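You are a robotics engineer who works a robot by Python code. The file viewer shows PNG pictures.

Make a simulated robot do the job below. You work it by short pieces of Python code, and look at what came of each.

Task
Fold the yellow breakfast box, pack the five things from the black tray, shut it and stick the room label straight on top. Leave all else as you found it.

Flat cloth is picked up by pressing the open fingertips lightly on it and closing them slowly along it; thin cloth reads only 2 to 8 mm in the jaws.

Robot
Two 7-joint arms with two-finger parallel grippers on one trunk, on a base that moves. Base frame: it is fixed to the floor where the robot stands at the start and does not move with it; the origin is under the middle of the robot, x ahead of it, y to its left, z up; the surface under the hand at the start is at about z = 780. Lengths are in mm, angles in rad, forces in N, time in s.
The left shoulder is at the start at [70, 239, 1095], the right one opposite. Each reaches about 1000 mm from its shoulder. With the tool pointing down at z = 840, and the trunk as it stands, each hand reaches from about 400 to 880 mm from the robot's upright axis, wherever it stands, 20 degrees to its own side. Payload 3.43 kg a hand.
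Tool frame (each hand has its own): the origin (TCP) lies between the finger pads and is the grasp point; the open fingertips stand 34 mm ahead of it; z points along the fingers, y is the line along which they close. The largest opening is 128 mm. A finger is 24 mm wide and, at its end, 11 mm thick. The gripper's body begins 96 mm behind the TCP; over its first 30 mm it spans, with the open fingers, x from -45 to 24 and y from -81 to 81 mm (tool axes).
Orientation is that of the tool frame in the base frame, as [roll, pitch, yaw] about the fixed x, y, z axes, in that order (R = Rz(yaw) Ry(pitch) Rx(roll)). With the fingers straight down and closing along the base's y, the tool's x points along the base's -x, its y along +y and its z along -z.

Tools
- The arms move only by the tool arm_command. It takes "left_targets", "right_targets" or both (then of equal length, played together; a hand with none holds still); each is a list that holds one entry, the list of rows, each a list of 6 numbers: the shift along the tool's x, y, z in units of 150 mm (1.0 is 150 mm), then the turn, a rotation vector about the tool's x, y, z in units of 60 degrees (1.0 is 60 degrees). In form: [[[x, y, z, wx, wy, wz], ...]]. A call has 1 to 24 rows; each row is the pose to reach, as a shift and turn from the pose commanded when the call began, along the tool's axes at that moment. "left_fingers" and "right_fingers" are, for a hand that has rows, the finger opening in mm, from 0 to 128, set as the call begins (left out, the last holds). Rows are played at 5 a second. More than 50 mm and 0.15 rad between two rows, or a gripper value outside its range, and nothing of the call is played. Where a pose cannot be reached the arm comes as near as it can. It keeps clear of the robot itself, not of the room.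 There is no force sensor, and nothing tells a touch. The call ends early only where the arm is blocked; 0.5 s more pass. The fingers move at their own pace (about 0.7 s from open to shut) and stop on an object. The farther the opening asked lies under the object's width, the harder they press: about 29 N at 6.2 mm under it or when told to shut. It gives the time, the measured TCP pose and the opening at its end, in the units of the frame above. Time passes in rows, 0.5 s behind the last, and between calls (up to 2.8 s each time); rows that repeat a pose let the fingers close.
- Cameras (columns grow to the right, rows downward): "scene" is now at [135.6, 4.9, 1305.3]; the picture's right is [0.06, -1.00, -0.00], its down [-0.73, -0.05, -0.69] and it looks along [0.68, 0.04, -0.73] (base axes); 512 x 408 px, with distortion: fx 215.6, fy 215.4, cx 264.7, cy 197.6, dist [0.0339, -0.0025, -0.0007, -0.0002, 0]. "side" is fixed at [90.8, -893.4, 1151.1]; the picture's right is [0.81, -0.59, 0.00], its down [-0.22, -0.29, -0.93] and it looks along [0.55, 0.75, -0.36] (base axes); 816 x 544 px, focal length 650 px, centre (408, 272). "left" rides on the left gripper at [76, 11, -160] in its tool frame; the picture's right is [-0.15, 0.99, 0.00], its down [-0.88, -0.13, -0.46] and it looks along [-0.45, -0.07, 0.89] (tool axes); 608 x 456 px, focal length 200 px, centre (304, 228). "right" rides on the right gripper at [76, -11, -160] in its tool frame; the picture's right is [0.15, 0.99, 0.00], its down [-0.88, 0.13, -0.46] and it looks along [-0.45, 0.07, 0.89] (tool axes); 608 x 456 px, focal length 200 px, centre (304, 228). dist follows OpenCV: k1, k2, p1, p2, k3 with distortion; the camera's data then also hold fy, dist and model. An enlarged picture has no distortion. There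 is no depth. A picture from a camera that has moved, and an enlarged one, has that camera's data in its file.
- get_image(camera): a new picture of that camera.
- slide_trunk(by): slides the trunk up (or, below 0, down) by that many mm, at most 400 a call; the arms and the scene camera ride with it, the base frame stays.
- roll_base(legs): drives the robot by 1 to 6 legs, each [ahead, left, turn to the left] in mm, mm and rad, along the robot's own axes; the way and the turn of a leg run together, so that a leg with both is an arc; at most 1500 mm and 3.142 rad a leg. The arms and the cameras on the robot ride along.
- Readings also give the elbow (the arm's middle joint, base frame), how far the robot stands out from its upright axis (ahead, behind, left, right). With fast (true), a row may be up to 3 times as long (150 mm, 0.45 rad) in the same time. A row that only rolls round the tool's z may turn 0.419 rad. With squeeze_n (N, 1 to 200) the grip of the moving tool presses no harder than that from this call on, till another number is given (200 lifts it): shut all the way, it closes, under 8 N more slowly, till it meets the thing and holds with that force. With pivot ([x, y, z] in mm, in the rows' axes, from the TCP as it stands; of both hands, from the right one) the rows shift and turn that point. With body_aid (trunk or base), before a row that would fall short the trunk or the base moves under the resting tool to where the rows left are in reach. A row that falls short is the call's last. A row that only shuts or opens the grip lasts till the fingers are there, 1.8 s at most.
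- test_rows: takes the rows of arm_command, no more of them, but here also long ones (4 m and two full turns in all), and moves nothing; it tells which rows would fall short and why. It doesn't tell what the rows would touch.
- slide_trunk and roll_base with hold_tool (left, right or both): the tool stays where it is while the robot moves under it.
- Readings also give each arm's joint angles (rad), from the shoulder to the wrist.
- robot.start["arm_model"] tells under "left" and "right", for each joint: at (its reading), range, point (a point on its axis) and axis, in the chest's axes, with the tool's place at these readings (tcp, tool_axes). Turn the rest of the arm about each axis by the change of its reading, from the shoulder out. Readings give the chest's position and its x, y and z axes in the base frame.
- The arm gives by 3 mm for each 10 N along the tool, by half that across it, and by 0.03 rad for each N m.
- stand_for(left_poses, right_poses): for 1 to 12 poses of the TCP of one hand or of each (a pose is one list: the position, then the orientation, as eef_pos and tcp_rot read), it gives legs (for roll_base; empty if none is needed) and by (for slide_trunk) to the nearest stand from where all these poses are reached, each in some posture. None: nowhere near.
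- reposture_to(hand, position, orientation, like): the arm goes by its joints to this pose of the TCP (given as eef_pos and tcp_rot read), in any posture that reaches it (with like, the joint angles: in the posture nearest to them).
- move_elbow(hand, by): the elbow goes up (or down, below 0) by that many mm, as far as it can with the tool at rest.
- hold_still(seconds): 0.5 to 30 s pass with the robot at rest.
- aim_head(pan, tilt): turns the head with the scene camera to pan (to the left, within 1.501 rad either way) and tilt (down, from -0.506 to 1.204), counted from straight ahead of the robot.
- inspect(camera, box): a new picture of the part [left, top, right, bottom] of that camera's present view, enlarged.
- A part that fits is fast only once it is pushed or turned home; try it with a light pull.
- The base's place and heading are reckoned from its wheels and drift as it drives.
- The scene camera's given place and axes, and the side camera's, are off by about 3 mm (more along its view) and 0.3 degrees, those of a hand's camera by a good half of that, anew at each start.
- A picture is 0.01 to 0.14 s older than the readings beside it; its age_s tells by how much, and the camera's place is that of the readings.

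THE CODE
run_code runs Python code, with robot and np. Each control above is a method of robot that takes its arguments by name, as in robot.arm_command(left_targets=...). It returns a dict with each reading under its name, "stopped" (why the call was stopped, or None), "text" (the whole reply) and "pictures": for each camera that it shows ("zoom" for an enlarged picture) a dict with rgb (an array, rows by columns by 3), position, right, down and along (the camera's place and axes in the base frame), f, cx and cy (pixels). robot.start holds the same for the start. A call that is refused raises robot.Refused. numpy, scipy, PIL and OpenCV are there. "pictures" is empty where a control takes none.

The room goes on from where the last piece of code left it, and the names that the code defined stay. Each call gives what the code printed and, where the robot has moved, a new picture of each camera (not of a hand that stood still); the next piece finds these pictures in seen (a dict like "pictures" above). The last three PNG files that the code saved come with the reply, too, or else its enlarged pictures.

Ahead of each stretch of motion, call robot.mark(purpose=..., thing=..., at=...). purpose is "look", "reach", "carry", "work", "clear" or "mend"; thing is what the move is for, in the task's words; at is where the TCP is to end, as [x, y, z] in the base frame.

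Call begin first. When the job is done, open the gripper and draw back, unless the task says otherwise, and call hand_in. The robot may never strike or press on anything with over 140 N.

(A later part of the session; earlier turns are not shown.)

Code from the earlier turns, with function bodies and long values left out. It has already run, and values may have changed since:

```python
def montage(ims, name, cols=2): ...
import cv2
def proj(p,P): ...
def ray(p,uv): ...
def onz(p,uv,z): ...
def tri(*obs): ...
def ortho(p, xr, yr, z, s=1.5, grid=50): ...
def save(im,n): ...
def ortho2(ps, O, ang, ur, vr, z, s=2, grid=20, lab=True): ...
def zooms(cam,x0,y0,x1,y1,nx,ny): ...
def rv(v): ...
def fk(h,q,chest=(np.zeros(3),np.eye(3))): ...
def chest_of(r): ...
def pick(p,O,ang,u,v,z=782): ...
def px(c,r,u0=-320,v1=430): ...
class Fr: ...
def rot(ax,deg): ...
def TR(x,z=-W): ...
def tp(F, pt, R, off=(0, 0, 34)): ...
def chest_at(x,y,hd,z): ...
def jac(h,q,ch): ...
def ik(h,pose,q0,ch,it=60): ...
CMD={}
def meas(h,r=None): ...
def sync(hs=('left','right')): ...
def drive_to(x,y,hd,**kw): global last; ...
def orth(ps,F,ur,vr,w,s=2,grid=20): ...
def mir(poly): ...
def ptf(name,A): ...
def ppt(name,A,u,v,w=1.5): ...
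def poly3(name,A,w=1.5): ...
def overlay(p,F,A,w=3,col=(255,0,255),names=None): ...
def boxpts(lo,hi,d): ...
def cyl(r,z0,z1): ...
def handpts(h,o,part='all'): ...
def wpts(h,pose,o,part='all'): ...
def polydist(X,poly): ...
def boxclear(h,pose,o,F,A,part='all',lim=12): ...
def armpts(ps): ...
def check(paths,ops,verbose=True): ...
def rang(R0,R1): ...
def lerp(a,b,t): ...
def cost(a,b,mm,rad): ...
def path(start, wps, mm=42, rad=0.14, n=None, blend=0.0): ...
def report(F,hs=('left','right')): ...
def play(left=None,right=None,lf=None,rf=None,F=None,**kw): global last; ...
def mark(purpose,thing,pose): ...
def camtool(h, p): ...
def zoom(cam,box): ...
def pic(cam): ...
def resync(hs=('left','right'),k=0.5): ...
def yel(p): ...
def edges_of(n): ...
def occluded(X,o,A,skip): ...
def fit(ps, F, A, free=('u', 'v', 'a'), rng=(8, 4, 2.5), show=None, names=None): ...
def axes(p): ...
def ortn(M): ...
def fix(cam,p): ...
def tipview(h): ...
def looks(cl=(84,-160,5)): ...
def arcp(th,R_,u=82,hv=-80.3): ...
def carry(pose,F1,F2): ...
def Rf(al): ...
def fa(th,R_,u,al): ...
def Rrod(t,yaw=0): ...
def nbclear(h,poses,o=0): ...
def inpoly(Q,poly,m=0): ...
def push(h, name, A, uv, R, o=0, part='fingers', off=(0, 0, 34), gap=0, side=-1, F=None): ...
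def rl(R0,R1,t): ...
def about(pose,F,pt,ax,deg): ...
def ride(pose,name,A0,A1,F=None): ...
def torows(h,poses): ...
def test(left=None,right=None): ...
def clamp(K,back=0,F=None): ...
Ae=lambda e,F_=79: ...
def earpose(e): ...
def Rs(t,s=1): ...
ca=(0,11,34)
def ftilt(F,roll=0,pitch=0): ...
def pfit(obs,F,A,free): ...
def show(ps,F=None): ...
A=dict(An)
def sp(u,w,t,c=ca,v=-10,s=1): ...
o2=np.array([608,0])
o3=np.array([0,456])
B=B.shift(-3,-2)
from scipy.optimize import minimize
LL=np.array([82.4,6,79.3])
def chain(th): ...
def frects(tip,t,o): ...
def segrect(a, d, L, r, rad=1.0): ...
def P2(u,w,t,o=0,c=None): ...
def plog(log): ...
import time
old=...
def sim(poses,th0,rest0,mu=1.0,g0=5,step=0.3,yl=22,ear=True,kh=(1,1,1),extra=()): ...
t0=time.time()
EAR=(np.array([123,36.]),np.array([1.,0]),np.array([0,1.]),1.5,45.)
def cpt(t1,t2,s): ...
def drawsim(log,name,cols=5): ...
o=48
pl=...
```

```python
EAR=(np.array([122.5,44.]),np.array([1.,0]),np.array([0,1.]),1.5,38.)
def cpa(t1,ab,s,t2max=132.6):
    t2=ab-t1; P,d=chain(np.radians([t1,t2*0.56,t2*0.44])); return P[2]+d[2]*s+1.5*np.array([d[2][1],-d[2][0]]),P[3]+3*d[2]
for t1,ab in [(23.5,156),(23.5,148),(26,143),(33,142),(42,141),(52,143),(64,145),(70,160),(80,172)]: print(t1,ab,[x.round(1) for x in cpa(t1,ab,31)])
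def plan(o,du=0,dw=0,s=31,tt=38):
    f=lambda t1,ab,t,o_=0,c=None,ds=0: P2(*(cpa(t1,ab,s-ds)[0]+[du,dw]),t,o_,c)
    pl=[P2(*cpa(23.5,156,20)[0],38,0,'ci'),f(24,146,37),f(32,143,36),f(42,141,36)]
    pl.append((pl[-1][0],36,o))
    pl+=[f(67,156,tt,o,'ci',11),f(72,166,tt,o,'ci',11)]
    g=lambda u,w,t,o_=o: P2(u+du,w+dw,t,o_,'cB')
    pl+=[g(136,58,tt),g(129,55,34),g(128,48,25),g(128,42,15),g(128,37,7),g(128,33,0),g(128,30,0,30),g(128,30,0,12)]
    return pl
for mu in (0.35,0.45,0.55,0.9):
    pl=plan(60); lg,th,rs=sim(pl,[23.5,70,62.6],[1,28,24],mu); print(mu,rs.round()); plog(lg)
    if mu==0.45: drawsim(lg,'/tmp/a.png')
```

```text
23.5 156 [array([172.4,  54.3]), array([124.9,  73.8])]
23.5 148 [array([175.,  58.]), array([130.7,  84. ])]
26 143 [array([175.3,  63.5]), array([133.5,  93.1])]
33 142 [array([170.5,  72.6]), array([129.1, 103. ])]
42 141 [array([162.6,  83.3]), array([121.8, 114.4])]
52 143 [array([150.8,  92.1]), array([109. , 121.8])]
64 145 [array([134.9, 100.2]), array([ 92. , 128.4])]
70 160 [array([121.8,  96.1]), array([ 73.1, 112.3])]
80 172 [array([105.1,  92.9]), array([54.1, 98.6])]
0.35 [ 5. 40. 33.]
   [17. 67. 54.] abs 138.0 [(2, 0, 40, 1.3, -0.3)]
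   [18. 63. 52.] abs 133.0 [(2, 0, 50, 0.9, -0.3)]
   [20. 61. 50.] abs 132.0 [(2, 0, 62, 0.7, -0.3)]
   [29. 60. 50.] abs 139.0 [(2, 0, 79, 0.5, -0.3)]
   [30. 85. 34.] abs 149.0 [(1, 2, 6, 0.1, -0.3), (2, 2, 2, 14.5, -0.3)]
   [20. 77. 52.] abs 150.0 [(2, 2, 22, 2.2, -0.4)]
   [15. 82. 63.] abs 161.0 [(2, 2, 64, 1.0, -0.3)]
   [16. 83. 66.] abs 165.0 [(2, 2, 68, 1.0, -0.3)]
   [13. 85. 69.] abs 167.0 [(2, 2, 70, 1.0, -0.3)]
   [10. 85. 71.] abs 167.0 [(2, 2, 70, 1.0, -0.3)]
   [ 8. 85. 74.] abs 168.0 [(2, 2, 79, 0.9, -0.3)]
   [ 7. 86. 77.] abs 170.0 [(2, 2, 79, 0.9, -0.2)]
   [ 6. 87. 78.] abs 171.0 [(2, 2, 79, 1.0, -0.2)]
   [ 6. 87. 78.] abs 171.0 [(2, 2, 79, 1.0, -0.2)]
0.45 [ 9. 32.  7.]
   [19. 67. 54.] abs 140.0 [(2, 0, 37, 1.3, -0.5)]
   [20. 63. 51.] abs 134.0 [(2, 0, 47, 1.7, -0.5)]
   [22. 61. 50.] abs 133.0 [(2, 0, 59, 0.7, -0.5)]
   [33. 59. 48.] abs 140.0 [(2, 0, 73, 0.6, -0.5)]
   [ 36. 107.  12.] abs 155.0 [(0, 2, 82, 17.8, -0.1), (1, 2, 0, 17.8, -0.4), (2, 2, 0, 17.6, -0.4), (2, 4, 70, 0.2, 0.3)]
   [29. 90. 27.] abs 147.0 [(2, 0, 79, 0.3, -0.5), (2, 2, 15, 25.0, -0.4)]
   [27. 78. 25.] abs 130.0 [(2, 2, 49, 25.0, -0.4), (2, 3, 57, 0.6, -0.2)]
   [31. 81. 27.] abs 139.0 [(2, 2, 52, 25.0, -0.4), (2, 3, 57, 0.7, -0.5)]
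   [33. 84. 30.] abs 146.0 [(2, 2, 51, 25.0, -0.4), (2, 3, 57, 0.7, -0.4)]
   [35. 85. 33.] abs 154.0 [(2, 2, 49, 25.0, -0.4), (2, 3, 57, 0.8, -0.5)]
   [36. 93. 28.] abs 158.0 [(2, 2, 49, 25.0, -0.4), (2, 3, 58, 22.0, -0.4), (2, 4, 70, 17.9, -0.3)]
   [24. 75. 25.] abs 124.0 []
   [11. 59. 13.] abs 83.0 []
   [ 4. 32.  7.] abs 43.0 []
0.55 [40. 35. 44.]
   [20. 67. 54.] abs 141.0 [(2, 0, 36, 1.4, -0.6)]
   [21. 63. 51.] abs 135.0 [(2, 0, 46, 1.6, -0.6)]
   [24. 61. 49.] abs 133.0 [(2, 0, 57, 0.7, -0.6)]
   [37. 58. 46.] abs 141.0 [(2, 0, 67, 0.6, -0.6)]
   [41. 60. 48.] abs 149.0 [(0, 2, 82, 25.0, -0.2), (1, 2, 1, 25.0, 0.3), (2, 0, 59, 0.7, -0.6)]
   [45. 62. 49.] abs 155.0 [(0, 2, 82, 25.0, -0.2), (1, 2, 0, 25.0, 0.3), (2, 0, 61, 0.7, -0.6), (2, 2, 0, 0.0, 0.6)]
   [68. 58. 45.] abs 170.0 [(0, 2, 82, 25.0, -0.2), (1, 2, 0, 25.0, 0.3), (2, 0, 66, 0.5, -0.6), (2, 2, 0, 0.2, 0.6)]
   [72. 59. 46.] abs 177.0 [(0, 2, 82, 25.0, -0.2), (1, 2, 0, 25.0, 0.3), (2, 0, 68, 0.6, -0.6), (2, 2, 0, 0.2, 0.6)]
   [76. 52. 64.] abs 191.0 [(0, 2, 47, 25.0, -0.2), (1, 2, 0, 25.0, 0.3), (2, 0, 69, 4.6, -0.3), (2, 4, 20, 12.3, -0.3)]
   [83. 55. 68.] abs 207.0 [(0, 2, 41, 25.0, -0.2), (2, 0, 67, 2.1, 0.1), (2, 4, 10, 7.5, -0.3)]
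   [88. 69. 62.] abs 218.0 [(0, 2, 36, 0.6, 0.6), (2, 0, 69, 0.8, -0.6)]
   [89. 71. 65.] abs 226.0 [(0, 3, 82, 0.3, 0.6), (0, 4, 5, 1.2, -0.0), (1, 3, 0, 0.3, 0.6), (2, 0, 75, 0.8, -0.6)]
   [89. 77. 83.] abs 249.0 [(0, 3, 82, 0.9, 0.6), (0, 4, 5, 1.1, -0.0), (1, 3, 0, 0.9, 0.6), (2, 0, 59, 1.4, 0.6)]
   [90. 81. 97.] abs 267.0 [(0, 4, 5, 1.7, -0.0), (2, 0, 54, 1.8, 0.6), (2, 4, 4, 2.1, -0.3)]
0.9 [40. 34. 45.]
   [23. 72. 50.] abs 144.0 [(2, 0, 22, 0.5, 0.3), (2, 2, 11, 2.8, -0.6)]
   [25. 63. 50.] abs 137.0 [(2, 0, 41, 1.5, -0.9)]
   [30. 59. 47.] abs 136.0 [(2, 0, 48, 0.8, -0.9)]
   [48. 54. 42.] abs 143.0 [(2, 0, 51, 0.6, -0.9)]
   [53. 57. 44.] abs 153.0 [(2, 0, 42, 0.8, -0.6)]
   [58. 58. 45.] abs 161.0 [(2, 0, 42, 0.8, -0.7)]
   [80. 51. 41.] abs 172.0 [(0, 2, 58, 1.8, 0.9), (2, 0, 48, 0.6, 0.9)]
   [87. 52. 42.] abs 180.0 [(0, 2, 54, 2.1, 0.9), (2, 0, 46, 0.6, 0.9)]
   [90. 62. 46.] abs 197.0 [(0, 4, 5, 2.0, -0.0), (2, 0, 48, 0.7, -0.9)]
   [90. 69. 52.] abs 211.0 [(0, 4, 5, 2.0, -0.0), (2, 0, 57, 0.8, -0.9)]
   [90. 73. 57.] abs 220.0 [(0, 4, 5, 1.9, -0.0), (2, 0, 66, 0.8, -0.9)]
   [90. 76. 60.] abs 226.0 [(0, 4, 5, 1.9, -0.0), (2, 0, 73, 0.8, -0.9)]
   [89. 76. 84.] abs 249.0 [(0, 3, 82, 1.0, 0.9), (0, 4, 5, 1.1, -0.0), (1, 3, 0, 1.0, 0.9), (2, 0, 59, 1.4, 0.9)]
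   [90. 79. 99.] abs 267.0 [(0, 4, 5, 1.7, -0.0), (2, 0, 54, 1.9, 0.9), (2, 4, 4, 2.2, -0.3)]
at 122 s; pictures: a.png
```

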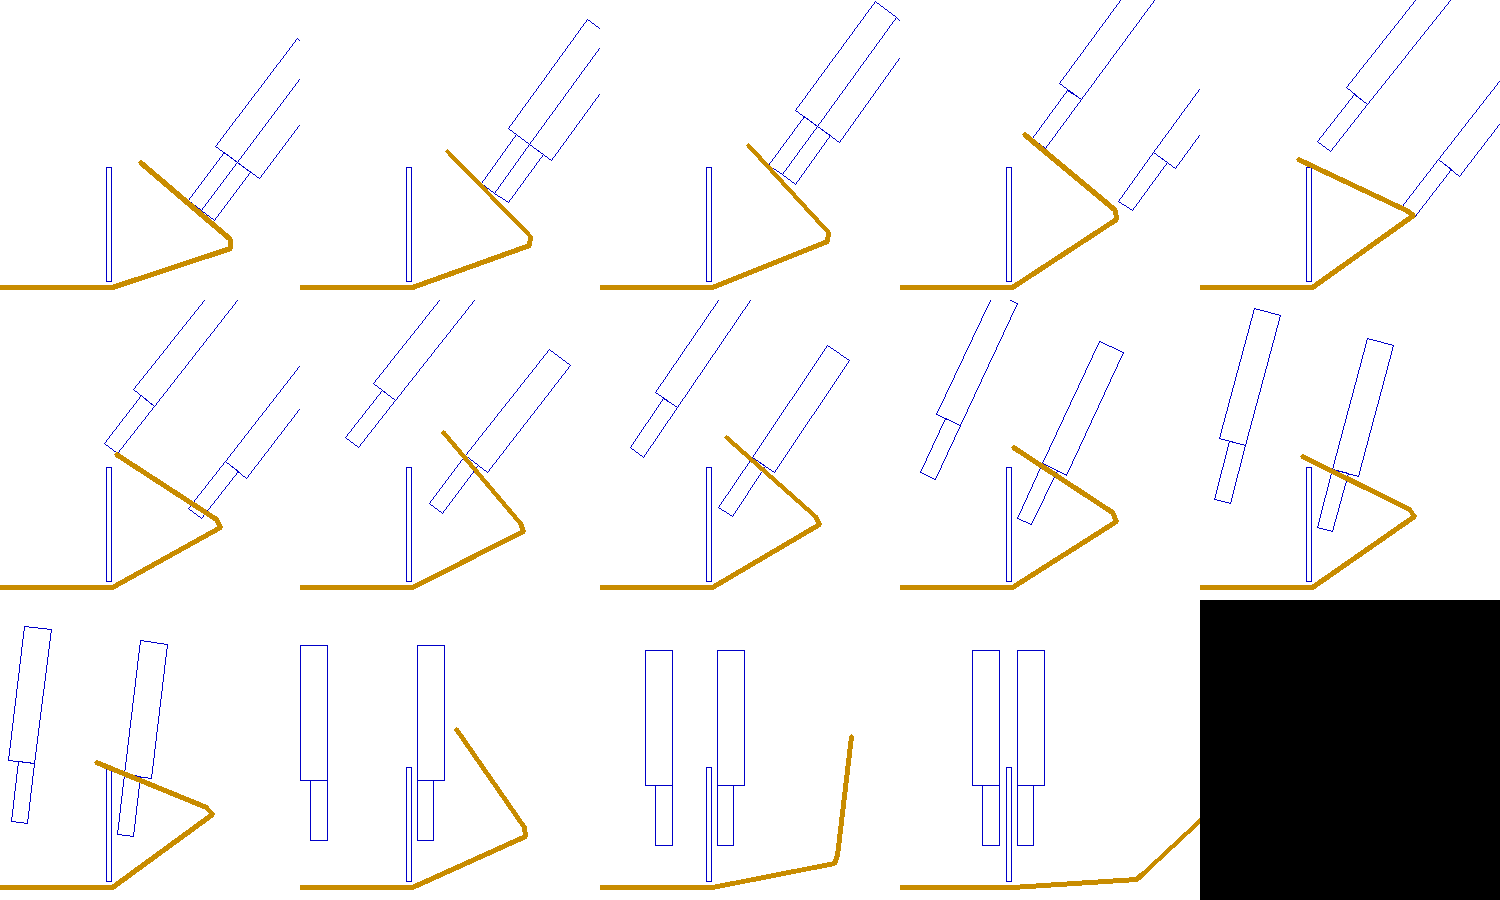

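```python
def sim(poses,th0,rest0,mu=1.0,g0=5,step=0.4,yl=22,ear=True,kh=(1,1,1),extra=(),cd=3.0):
    th=np.radians(th0).astype(float); rest=np.radians(rest0).astype(float); g=np.radians(g0); kc=0.1; log=[]; prev=poses[0]; kh=np.array(kh,float); st={}; Y=np.radians(yl); Nmax=0
    def J(P,l,X):
        j=np.zeros((2,3))
        for k in range(l+1): j[:,k]=[-(X[1]-P[k,1]),X[0]-P[k,0]]
        return j
    for nxt in poses[1:]:
        n=max(20,int(np.ceil(max(np.linalg.norm(np.array(nxt[0])-prev[0])+abs(nxt[2]-prev[2])/2,abs(nxt[1]-prev[1])*1.5)/step))); Nmax=0
        for i in range(1,n+1):
            f=i/n; Rs_=frects(np.array(prev[0])*(1-f)+np.array(nxt[0])*f,prev[1]*(1-f)+nxt[1]*f,prev[2]*(1-f)+nxt[2]*f)+([EAR] if ear else [])+list(extra)
            P,d=chain(th)
            if i%5==1: pairs=[(l,j) for l in range(3) for j,r in enumerate(Rs_) if segrect(P[l],d[l],LL[l],r)[0]<14]
            F0=-kh*(th-rest)-g/168/84*(82.4*J(P,0,(P[0]+P[1])/2)[1]+85*J(P,2,(P[2]+P[3])/2)[1]); H0_=np.diag(kh)+np.eye(3)*cd
            C=[]
            for l in (0,2):
                if P[l+1,1]<5: C.append([P[l+1,1]-1.5,J(P,l,P[l+1])[1],np.zeros(3),0,0,None])
            if th[0]>1.5: C.append([(np.pi/2-th[0])*80,np.array([-80.,0,0]),np.zeros(3),0,0,None])
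            for l,j in pairs:
                gap,s,nn,q=segrect(P[l],d[l],LL[l],Rs_[j])
                if gap>4: continue
                X=P[l]+d[l]*s; Jx=J(P,l,X); tn=np.array([-nn[1],nn[0]]); c,y,z=Rs_[j][:3]; T=0
                if (l,j) in st:
                    s0,q0,t0,T0=st[(l,j)][:4]; T=T0-kc*(((P[l]+d[l]*s0-(c+y*q0[0]+z*q0[1]))-t0)@tn)
                C.append([gap,nn@Jx,tn@Jx,T,(mu if j<4 else 0.3),(l,j,s,q)])
            # projected Gauss-Seidel on the forces
            Hi=1/np.diag(H0_); dx=Hi*F0; N=np.array([st[c[5][:2]][4] if c[5] and c[5][:2] in st else 0. for c in C]); T=np.array([st[c[5][:2]][3] if c[5] and c[5][:2] in st else 0. for c in C])
            for k,c in enumerate(C): dx=dx+Hi*(N[k]*c[1]+T[k]*c[2])
            for it in range(60):
                ch=0
                for k,(gap,jn,jt,T0,m,_) in enumerate(C):
                    Nn=max(0,N[k]-(gap+jn@dx+N[k]/kc)/(jn@(Hi*jn)+1/kc)); dx=dx+Hi*jn*(Nn-N[k]); ch+=abs(Nn-N[k]); N[k]=Nn
                    if m:
                        Tn=min(max(T[k]-(jt@dx+(T[k]-T0)/kc)/(jt@(Hi*jt)+1/kc),-m*Nn),m*Nn); dx=dx+Hi*jt*(Tn-T[k]); ch+=abs(Tn-T[k]); T[k]=Tn
                if ch<2e-6: break
            mx=np.abs(J(P,2,P[3])@dx).max(); th=th+dx*min(1,3.5/max(mx,1e-9)); P,d=chain(th); st={}
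            for k,c in enumerate(C):
                if c[5] and N[k]>0:
                    l,j,s,q=c[5]; cc,y,z=Rs_[j][:3]; st[(l,j)]=(s,q,P[l]+d[l]*s-(cc+y*q[0]+z*q[1]),T[k],N[k]); Nmax=max(Nmax,N[k])
            rest=np.clip(rest,0.59*(th-Y),0.59*(th+Y))
        log.append((th.copy(),Rs_,[(l,j,round(v[0]),round(float(v[4])*100,1),round(float(v[3]/max(v[4],1e-9)),1)) for (l,j),v in st.items()]+[round(float(Nmax)*100,1)])); prev=nxt
    return log,np.degrees(th),np.degrees(rest)
t0=time.time()
for mu in (0.4,0.5,0.6,0.8,1.0):
    lg,th,rs=sim(old,[0,0,0],[0,0,0],mu,ear=False); print(mu,rs.round()); plog(lg[4:])
print(time.time()-t0)
for mu in (0.35,0.45,0.55,0.9):
    pl=plan(60); lg,th,rs=sim(pl,[23.5,70,62.6],[1,28,24],mu); print(mu,rs.round()); plog(lg)
    if mu==0.45: drawsim(lg,'/tmp/a.png')
```

```text
0.4 [15.  0.  0.]
   [19. 14. 13.] abs 45.0 [(2, 0, 79, 0.3, 0.4), 0.3]
   [29. 13. 12.] abs 54.0 [(2, 0, 47, 0.5, 0.4), 0.5]
   [33. 15. 14.] abs 62.0 [(2, 0, 32, 0.3, 0.4), (2, 1, 73, 0.2, 0.4), 1.3]
   [38. 13. 11.] abs 62.0 [(2, 0, 9, 0.2, 0.4), (2, 1, 50, 0.4, 0.4), 0.4]
   [42. 12. 10.] abs 64.0 [(2, 1, 31, 0.6, 0.4), 0.6]
   [47. 11.  9.] abs 66.0 [(2, 1, 23, 0.7, 0.4), 0.7]
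0.5 [15.  0.  0.]
   [18. 14. 13.] abs 45.0 [(2, 0, 79, 0.3, 0.5), 0.3]
   [29. 13. 12.] abs 54.0 [(2, 0, 47, 0.5, 0.5), 0.5]
   [33. 15. 14.] abs 62.0 [(2, 0, 32, 0.4, 0.5), (2, 1, 73, 0.2, 0.5), 1.4]
   [38. 13. 11.] abs 62.0 [(2, 0, 9, 0.2, 0.5), (2, 1, 50, 0.4, 0.5), 0.4]
   [42. 12. 10.] abs 64.0 [(1, 0, 0, 0.0, 0.5), (2, 1, 31, 0.6, 0.5), 0.6]
   [47. 11.  9.] abs 67.0 [(2, 1, 23, 0.7, 0.5), 0.7]
0.6 [14.  0.  0.]
   [18. 14. 14.] abs 46.0 [(2, 0, 79, 0.4, 0.6), 0.4]
   [28. 14. 13.] abs 55.0 [(2, 0, 48, 0.5, 0.6), 0.5]
   [33. 15. 14.] abs 62.0 [(2, 0, 32, 0.4, 0.6), (2, 1, 73, 0.1, 0.6), 1.3]
   [38. 13. 11.] abs 62.0 [(2, 0, 9, 0.3, 0.6), (2, 1, 50, 0.4, 0.6), 0.4]
   [42. 12. 10.] abs 64.0 [(0, 0, 82, 0.0, 0.6), (1, 0, 0, 0.0, 0.6), (2, 1, 31, 0.6, 0.6), 0.6]
   [47. 11.  9.] abs 67.0 [(2, 1, 24, 0.7, 0.6), 0.7]
0.8 [14.  0.  0.]
   [17. 15. 15.] abs 47.0 [(2, 0, 79, 0.4, 0.8), 0.5]
   [27. 16. 15.] abs 57.0 [(2, 0, 49, 0.6, 0.8), 0.6]
   [33. 15. 14.] abs 62.0 [(2, 0, 32, 0.6, 0.8), (2, 1, 73, 0.0, 0.8), 1.1]
   [38. 13. 11.] abs 62.0 [(2, 0, 9, 0.4, 0.8), (2, 1, 50, 0.3, 0.8), 0.6]
   [42. 12. 10.] abs 64.0 [(0, 0, 82, 0.0, 0.8), (1, 0, 0, 0.0, 0.8), (2, 1, 31, 0.6, 0.8), 0.6]
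   [46. 11.  9.] abs 67.0 [(0, 0, 82, 0.0, 0.8), (1, 0, 0, 0.0, 0.8), (2, 1, 24, 0.7, 0.8), 0.7]
1.0 [ 1. 27. 23.]
   [15. 17. 16.] abs 48.0 [(2, 0, 79, 0.4, 1.0), 0.6]
   [23. 21. 19.] abs 63.0 [(2, 0, 52, 0.7, 1.0), 0.7]
   [17. 35. 32.] abs 84.0 [(2, 0, 48, 1.0, 0.7), 1.0]
   [ 8. 51. 46.] abs 105.0 [(2, 0, 48, 1.2, 0.3), 1.2]
   [ 4. 62. 57.] abs 123.0 [(2, 0, 47, 1.4, 0.0), 1.4]
   [ 7. 68. 61.] abs 135.0 [(2, 0, 47, 1.4, -0.2), 1.4]
5.766542196273804
0.35 [40. 37. 42.]
   [17. 65. 57.] abs 138.0 [(2, 0, 40, 1.4, -0.3), 1.8]
   [25. 60. 53.] abs 138.0 [(2, 0, 40, 1.2, -0.3), 1.4]
   [35. 55. 48.] abs 139.0 [(2, 0, 40, 1.0, -0.3), 1.2]
   [38. 55. 49.] abs 142.0 [(2, 0, 66, 0.6, -0.3), 1.0]
   [44. 57. 50.] abs 150.0 [(0, 2, 82, 0.0, 0.3), (1, 2, 0, 0.0, 0.3), (2, 0, 56, 0.8, -0.3), 10.0]
   [48. 58. 51.] abs 157.0 [(0, 2, 82, 0.1, 0.3), (1, 2, 0, 0.1, 0.3), (2, 0, 56, 0.8, -0.3), 0.8]
   [80. 48. 43.] abs 172.0 [(0, 2, 58, 1.2, 0.3), (2, 0, 48, 0.6, 0.3), 1.2]
   [87. 49. 44.] abs 181.0 [(0, 2, 54, 1.4, 0.4), (2, 0, 47, 0.7, 0.3), 1.4]
   [88. 58. 51.] abs 197.0 [(0, 2, 47, 0.7, 0.3), (0, 4, 5, 0.1, -0.0), (2, 0, 52, 0.9, -0.3), 0.9]
   [88. 64. 57.] abs 210.0 [(0, 2, 41, 0.9, 0.3), (2, 0, 60, 0.9, -0.3), 0.9]
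   [88. 69. 62.] abs 218.0 [(0, 2, 36, 1.2, 0.3), (2, 0, 69, 0.9, -0.3), 1.2]
   [89. 71. 65.] abs 226.0 [(0, 3, 82, 0.3, 0.3), (0, 4, 5, 1.2, 0.0), (1, 3, 0, 0.3, 0.3), (2, 0, 75, 0.9, -0.3), 1.3]
   [89. 79. 80.] abs 249.0 [(0, 3, 82, 0.8, 0.3), (0, 4, 5, 1.1, 0.0), (1, 3, 0, 0.8, 0.3), (2, 0, 59, 1.4, 0.3), 1.4]
   [90. 84. 94.] abs 267.0 [(0, 4, 5, 1.6, 0.0), (2, 0, 54, 1.8, 0.3), (2, 4, 3, 2.0, -0.3), 2.1]
0.45 [40. 36. 43.]
   [18. 65. 57.] abs 139.0 [(2, 0, 39, 1.4, -0.3), 1.7]
   [26. 60. 52.] abs 138.0 [(2, 0, 39, 1.2, -0.3), 1.4]
   [36. 55. 48.] abs 139.0 [(2, 0, 39, 1.0, -0.3), 1.2]
   [50. 50. 44.] abs 144.0 [(2, 0, 49, 0.7, -0.4), 1.0]
   [54. 54. 46.] abs 154.0 [(2, 0, 40, 0.9, -0.5), 0.9]
   [54. 56. 49.] abs 160.0 [(2, 0, 47, 0.9, -0.5), 0.9]
   [80. 48. 43.] abs 172.0 [(0, 2, 58, 1.3, 0.5), (2, 0, 48, 0.6, 0.5), 1.3]
   [87. 49. 44.] abs 181.0 [(0, 2, 54, 1.5, 0.5), (2, 0, 47, 0.7, 0.4), 1.5]
   [88. 58. 51.] abs 197.0 [(0, 2, 47, 0.5, 0.5), (0, 4, 5, 0.2, 0.0), (2, 0, 52, 0.9, -0.4), 1.0]
   [88. 64. 57.] abs 210.0 [(0, 2, 41, 0.8, 0.5), (0, 4, 5, 0.0, 0.0), (2, 0, 60, 0.9, -0.5), 0.9]
   [88. 69. 62.] abs 218.0 [(0, 2, 36, 1.0, 0.4), (2, 0, 69, 0.9, -0.4), 1.0]
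   [89. 72. 65.] abs 226.0 [(0, 3, 82, 0.3, 0.5), (0, 4, 5, 1.2, 0.0), (1, 3, 0, 0.3, 0.5), (2, 0, 75, 0.9, -0.5), 1.2]
   [89. 79. 81.] abs 249.0 [(0, 3, 82, 0.8, 0.5), (0, 4, 5, 1.1, 0.0), (1, 3, 0, 0.8, 0.5), (2, 0, 59, 1.4, 0.5), 1.4]
   [90. 83. 94.] abs 267.0 [(0, 4, 5, 1.6, 0.0), (2, 0, 54, 1.8, 0.5), (2, 4, 4, 2.1, -0.3), 2.2]
0.55 [40. 36. 43.]
   [19. 65. 56.] abs 140.0 [(2, 0, 38, 1.5, -0.4), 3.1]
   [27. 60. 52.] abs 139.0 [(2, 0, 38, 1.2, -0.4), 1.4]
   [37. 55. 47.] abs 139.0 [(2, 0, 38, 1.0, -0.3), 1.2]
   [56. 47. 40.] abs 143.0 [(2, 0, 39, 0.7, -0.6), 1.0]
   [61. 51. 43.] abs 155.0 [(2, 0, 30, 1.1, -0.4), 1.1]
   [66. 53. 45.] abs 164.0 [(2, 0, 30, 1.2, -0.5), 1.2]
   [80. 48. 43.] abs 172.0 [(0, 2, 58, 1.4, 0.6), (2, 0, 48, 0.6, 0.6), 1.4]
   [87. 49. 44.] abs 181.0 [(0, 2, 54, 1.6, 0.6), (2, 0, 47, 0.7, 0.6), 1.6]
   [88. 58. 51.] abs 197.0 [(0, 2, 47, 0.4, 0.6), (0, 4, 5, 0.2, -0.0), (2, 0, 52, 0.9, -0.6), 1.1]
   [88. 65. 57.] abs 210.0 [(0, 2, 41, 0.6, 0.6), (0, 4, 5, 0.0, 0.0), (2, 0, 60, 0.9, -0.6), 0.9]
   [88. 69. 62.] abs 218.0 [(0, 2, 36, 0.9, 0.6), (2, 0, 69, 0.9, -0.6), 0.9]
   [89. 72. 65.] abs 226.0 [(0, 3, 82, 0.3, 0.6), (0, 4, 5, 1.2, 0.0), (1, 3, 0, 0.3, 0.6), (2, 0, 75, 0.9, -0.6), 1.2]
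   [89. 78. 82.] abs 249.0 [(0, 3, 82, 0.9, 0.6), (0, 4, 5, 1.1, 0.0), (1, 3, 0, 0.9, 0.6), (2, 0, 59, 1.4, 0.6), 1.4]
   [90. 82. 95.] abs 267.0 [(0, 4, 5, 1.6, 0.0), (2, 0, 54, 1.8, 0.6), (2, 4, 4, 2.1, -0.3), 2.2]
0.9 [40. 34. 45.]
   [22. 70. 51.] abs 143.0 [(2, 0, 23, 1.0, 0.1), (2, 2, 12, 1.9, -0.8), 6.3]
   [30. 62. 49.] abs 141.0 [(2, 0, 33, 1.3, -0.4), 1.8]
   [40. 56. 44.] abs 140.0 [(2, 0, 33, 1.0, -0.4), 1.3]
   [61. 46. 35.] abs 142.0 [(2, 0, 33, 0.5, -0.9), 1.0]
   [65. 51. 39.] abs 155.0 [(2, 0, 24, 1.1, -0.4), 1.1]
   [70. 53. 41.] abs 165.0 [(2, 0, 23, 1.2, -0.5), 1.2]
   [83. 50. 39.] abs 172.0 [(2, 0, 44, 0.6, -0.9), 1.2]
   [87. 51. 42.] abs 180.0 [(0, 2, 54, 1.9, 0.9), (2, 0, 47, 0.7, 0.9), 1.9]
   [88. 60. 48.] abs 197.0 [(0, 4, 5, 0.2, -0.0), (2, 0, 51, 0.8, -0.9), 1.5]
   [88. 67. 55.] abs 210.0 [(0, 2, 41, 0.2, 0.9), (0, 4, 5, 0.1, -0.0), (2, 0, 60, 0.9, -0.9), 0.9]
   [88. 71. 59.] abs 218.0 [(0, 2, 36, 0.4, 0.9), (2, 0, 68, 0.9, -0.9), 0.9]
   [89. 74. 62.] abs 226.0 [(0, 3, 82, 0.2, 0.9), (0, 4, 5, 1.2, -0.0), (1, 3, 0, 0.2, 0.9), (2, 0, 75, 0.9, -0.9), 1.2]
   [89. 76. 83.] abs 249.0 [(0, 3, 82, 1.0, 0.9), (0, 4, 5, 1.1, -0.0), (1, 3, 0, 1.0, 0.9), (2, 0, 59, 1.4, 0.9), 1.4]
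   [90. 80. 98.] abs 267.0 [(0, 4, 5, 1.7, -0.0), (2, 0, 54, 1.9, 0.9), (2, 4, 4, 2.2, -0.3), 2.4]
at 122 s; pictures: a.png
```

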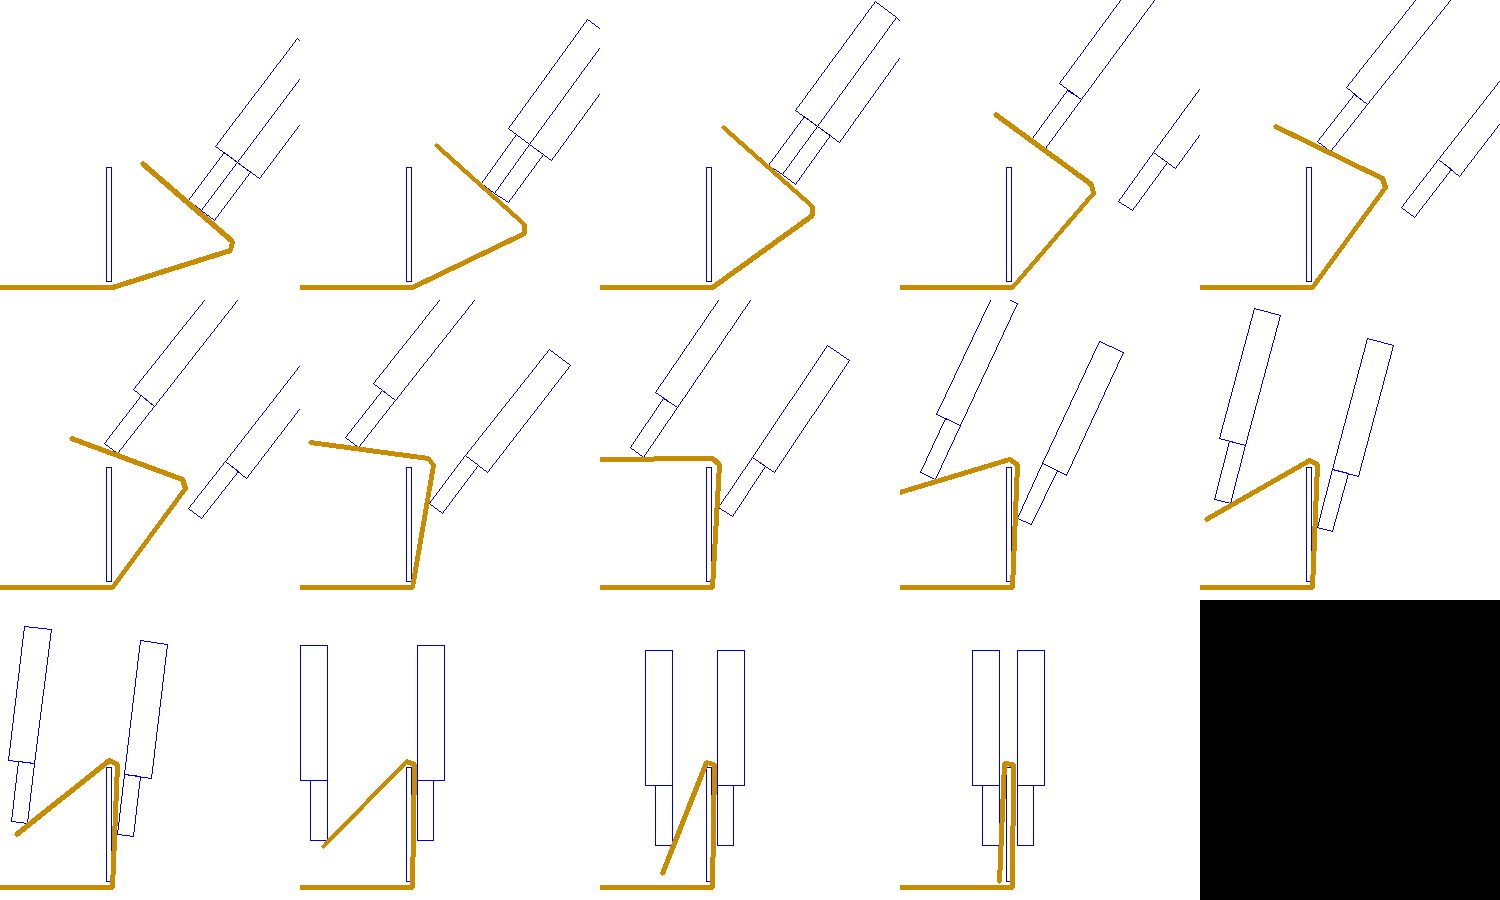

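```python
B=B.shift(-5.8,0.4)
wps=[sp(176,55,38),sp(176.5,63.5,37),sp(170.5,73,36),sp(162.6,83.5,36)]
R_=path(CMD['right'],wps,mm=11,blend=0.3)
print(len(R_))
if test(None,R_):
    mark('mend','right side wall of the box',R_[-1])
    play(None,R_,F=B)
report(B,['left'])
z1=zoom('scene',[110,110,350,290]); z2=zoom('left',[270,0,470,180]); z3=zoom('right',[240,100,520,310])
A1=dict(A); A1.update(oR=42,sR=55,iR=44)
montage([z['rgb'] for z in (z1,z2,z3)],'/tmp/b.png'); montage([overlay(z,B,A1,w=0) for z in (z1,z2,z3)],'/tmp/a.png')
```

```text
5
every row is in reach
t 123.1 ["right joints allow a turn about the tool's z of: [6.109, -0.873]"]
right tip [170.9  -9.1  78.6] meas-cmd [1.5 0.4 0.2] rot [-0.1  0.2 -0.1] open 0.1 q [1.566, 0.606, -2.044, 1.922, -1.443, 0.531, -2.054] elbow [ 618. -121.  450.]
left tip [-78.2  83.   26.5] meas-cmd [ 1.2 -1.9  1.5] rot [-0.5 -0.2 -0. ] open 2.6 q [0.67, 0.831, -0.874, 1.232, 2.213, -1.227, 1.532] elbow [-390. -230.  237.]
at 123 s; pictures: scene, right, left, side, b.png, a.png
```

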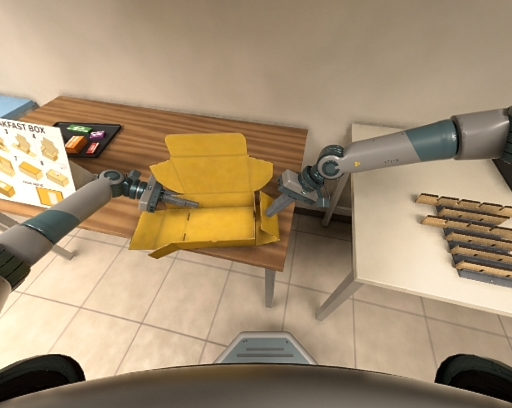

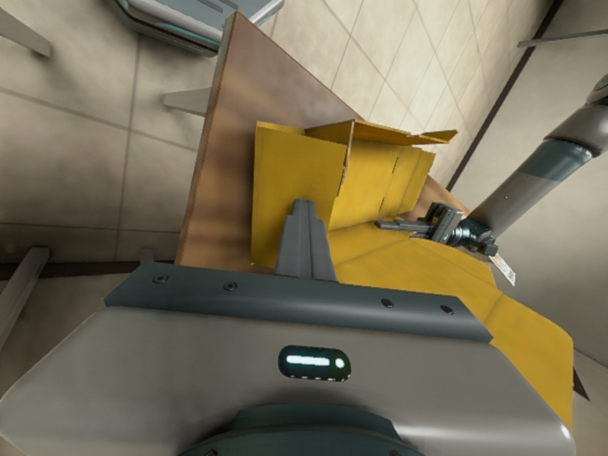

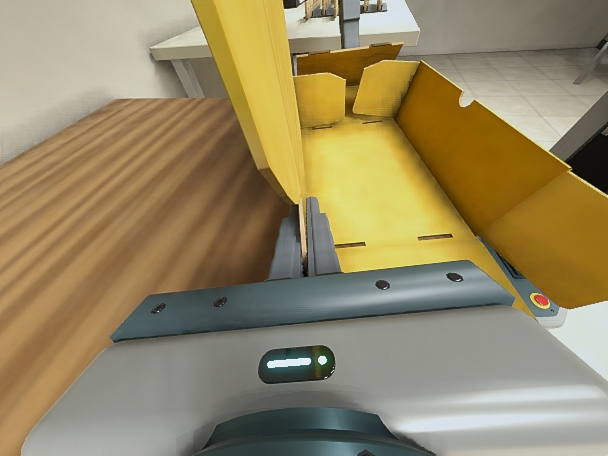

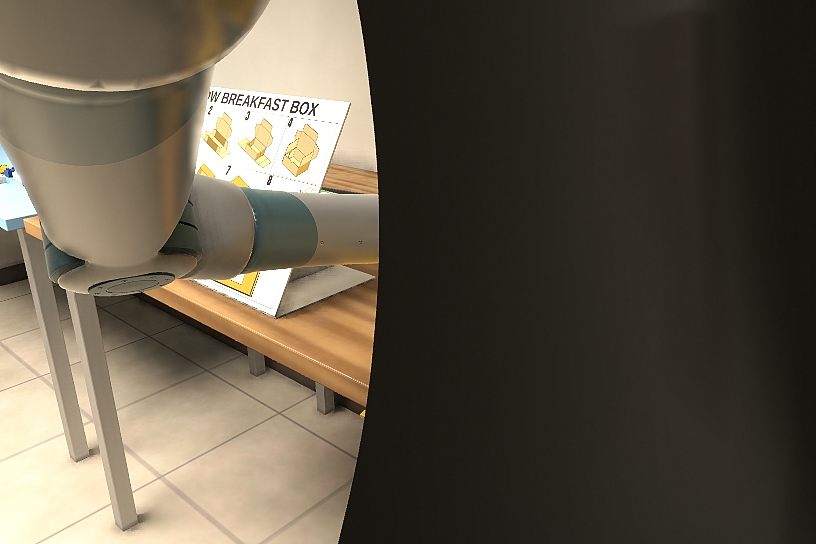

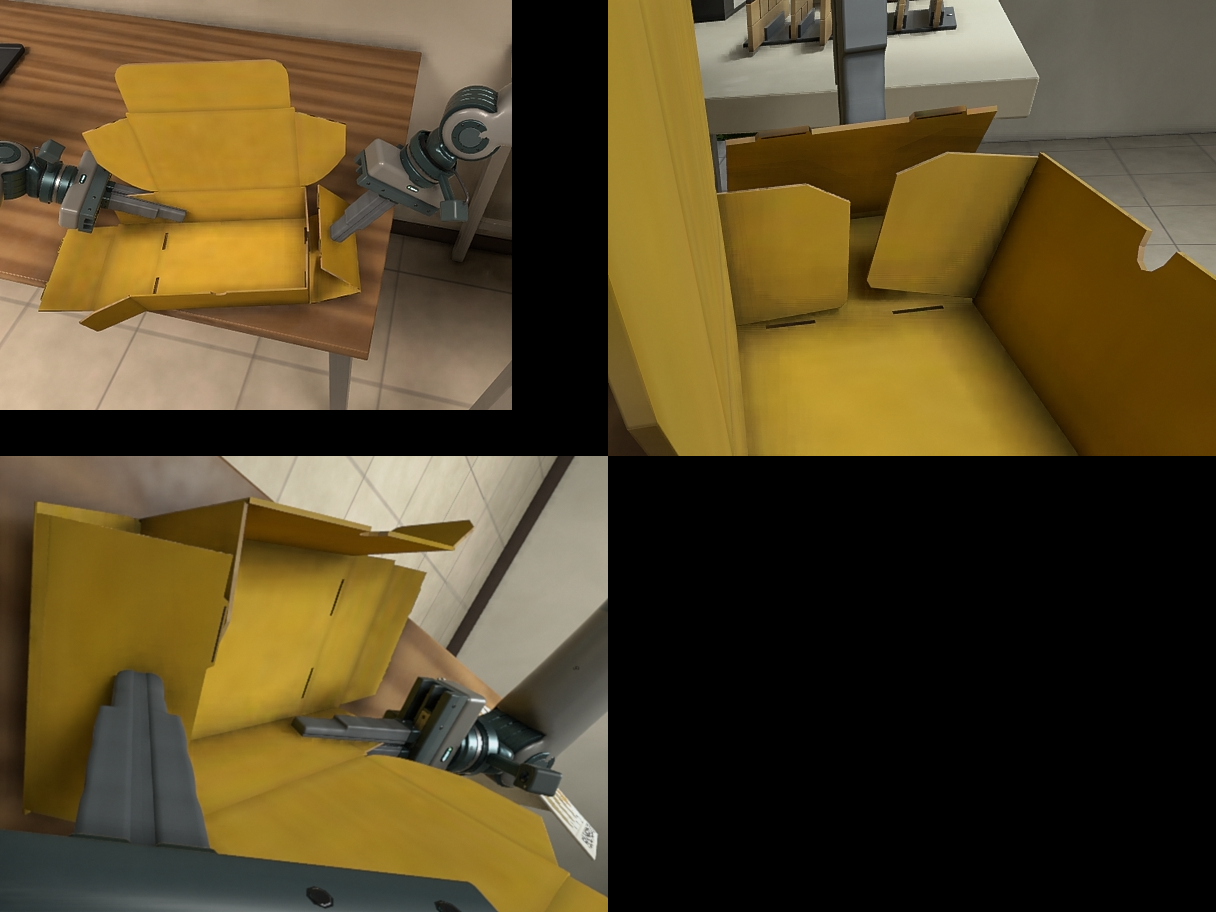

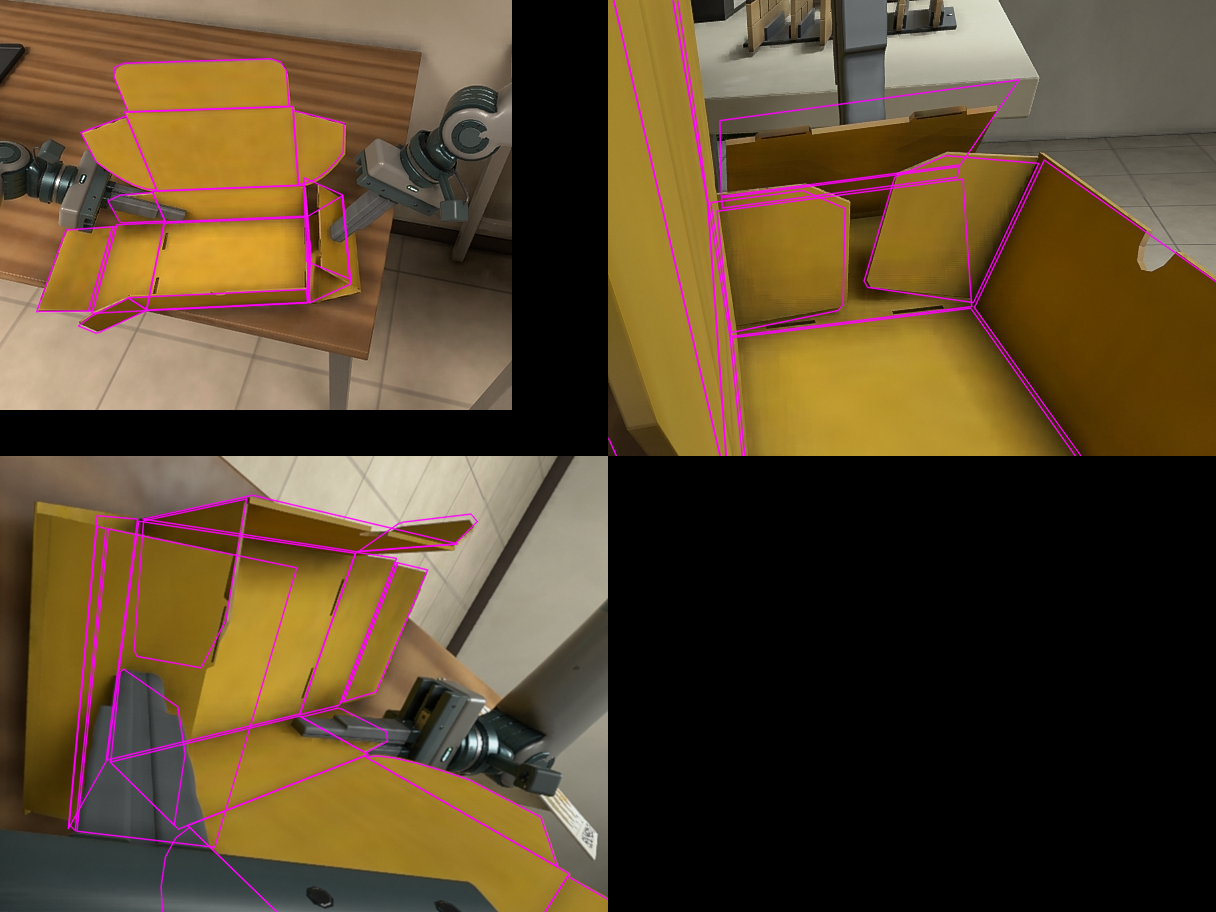

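```python
obs=[(z2,'floor',(119.4,-27,3),np.array((893,312))-o2),(z2,'floor',(119.4,-60.5,3),np.array((943,307))-o2),(z2,'floor',(119.4,27,3),np.array((815,322))-o2),(z2,'floor',(119.4,60.5,3),np.array((767,327))-o2),
(z3,'floor',(-119.4,-60.5,3),np.array((343,579))-o3),(z3,'floor',(-119.4,-27,3),np.array((332,615))-o3),(z3,'floor',(-119.4,27,3),np.array((313,668))-o3),(z3,'floor',(-119.4,60.5,3),np.array((303,698))-o3),
(z3,'F',(123,-162,1.5),np.array((248,498))-o3),(z2,'F',(123,-162,1.5),np.array((1042,153))-o2),
(z3,'oR',(207.7,-83,0),np.array((36,502))-o3),(z3,'iR',(293,-76,0),np.array((232,553))-o3),(z2,'iR',(293,-76,0),np.array((997,107))-o2),(z2,'iR',(293,76,0),np.array((727,140))-o2),(z3,'oR',(125.3,-83,3),np.array((140,519))-o3),(z3,'oR',(207.7,83,0),np.array((24,812))-o3)]
A1=dict(A); A1.update(oR=20,sR=55,iR=50)
B1,A1=pfit(obs,B,A1,['u','v','a','r','F','oR','sR','iR'])
montage([overlay(z,B1,A1,w=0) for z in (z1,z2,z3)],'/tmp/a.png')
P,R=meas('right'); c=B1.inv(P+R@np.array(ca)); print(c); Pc,d=chain(np.radians([A1['oR'],A1['sR'],A1['iR']])); print(Pc.round(1),(c[[0,2]]-Pc[2])@d[2],np.cross(d[2],c[[0,2]]-Pc[2]))
zz=zoom('right',[240,130,360,220]); save(zz['rgb'],'/tmp/b.png')
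zz=zoom('scene',[245,185,305,250]); save(zz['rgb'],'/tmp/c.png')
```

```text
pfit {'u': 4.2, 'v': -0.6, 'a': -0.5, 'r': -0.5, 'F': 78.5, 'oR': 23.0, 'sR': 66.7, 'iR': 44.2} res 1.8
[158.66  -7.08  83.57]
[[125.3   1.5]
 [201.1  33.8]
 [201.2  39.8]
 [146.2  96.9]] 61.03396669223375 0.24942287131340635
at 123 s; pictures: a.png, b.png, c.png
```

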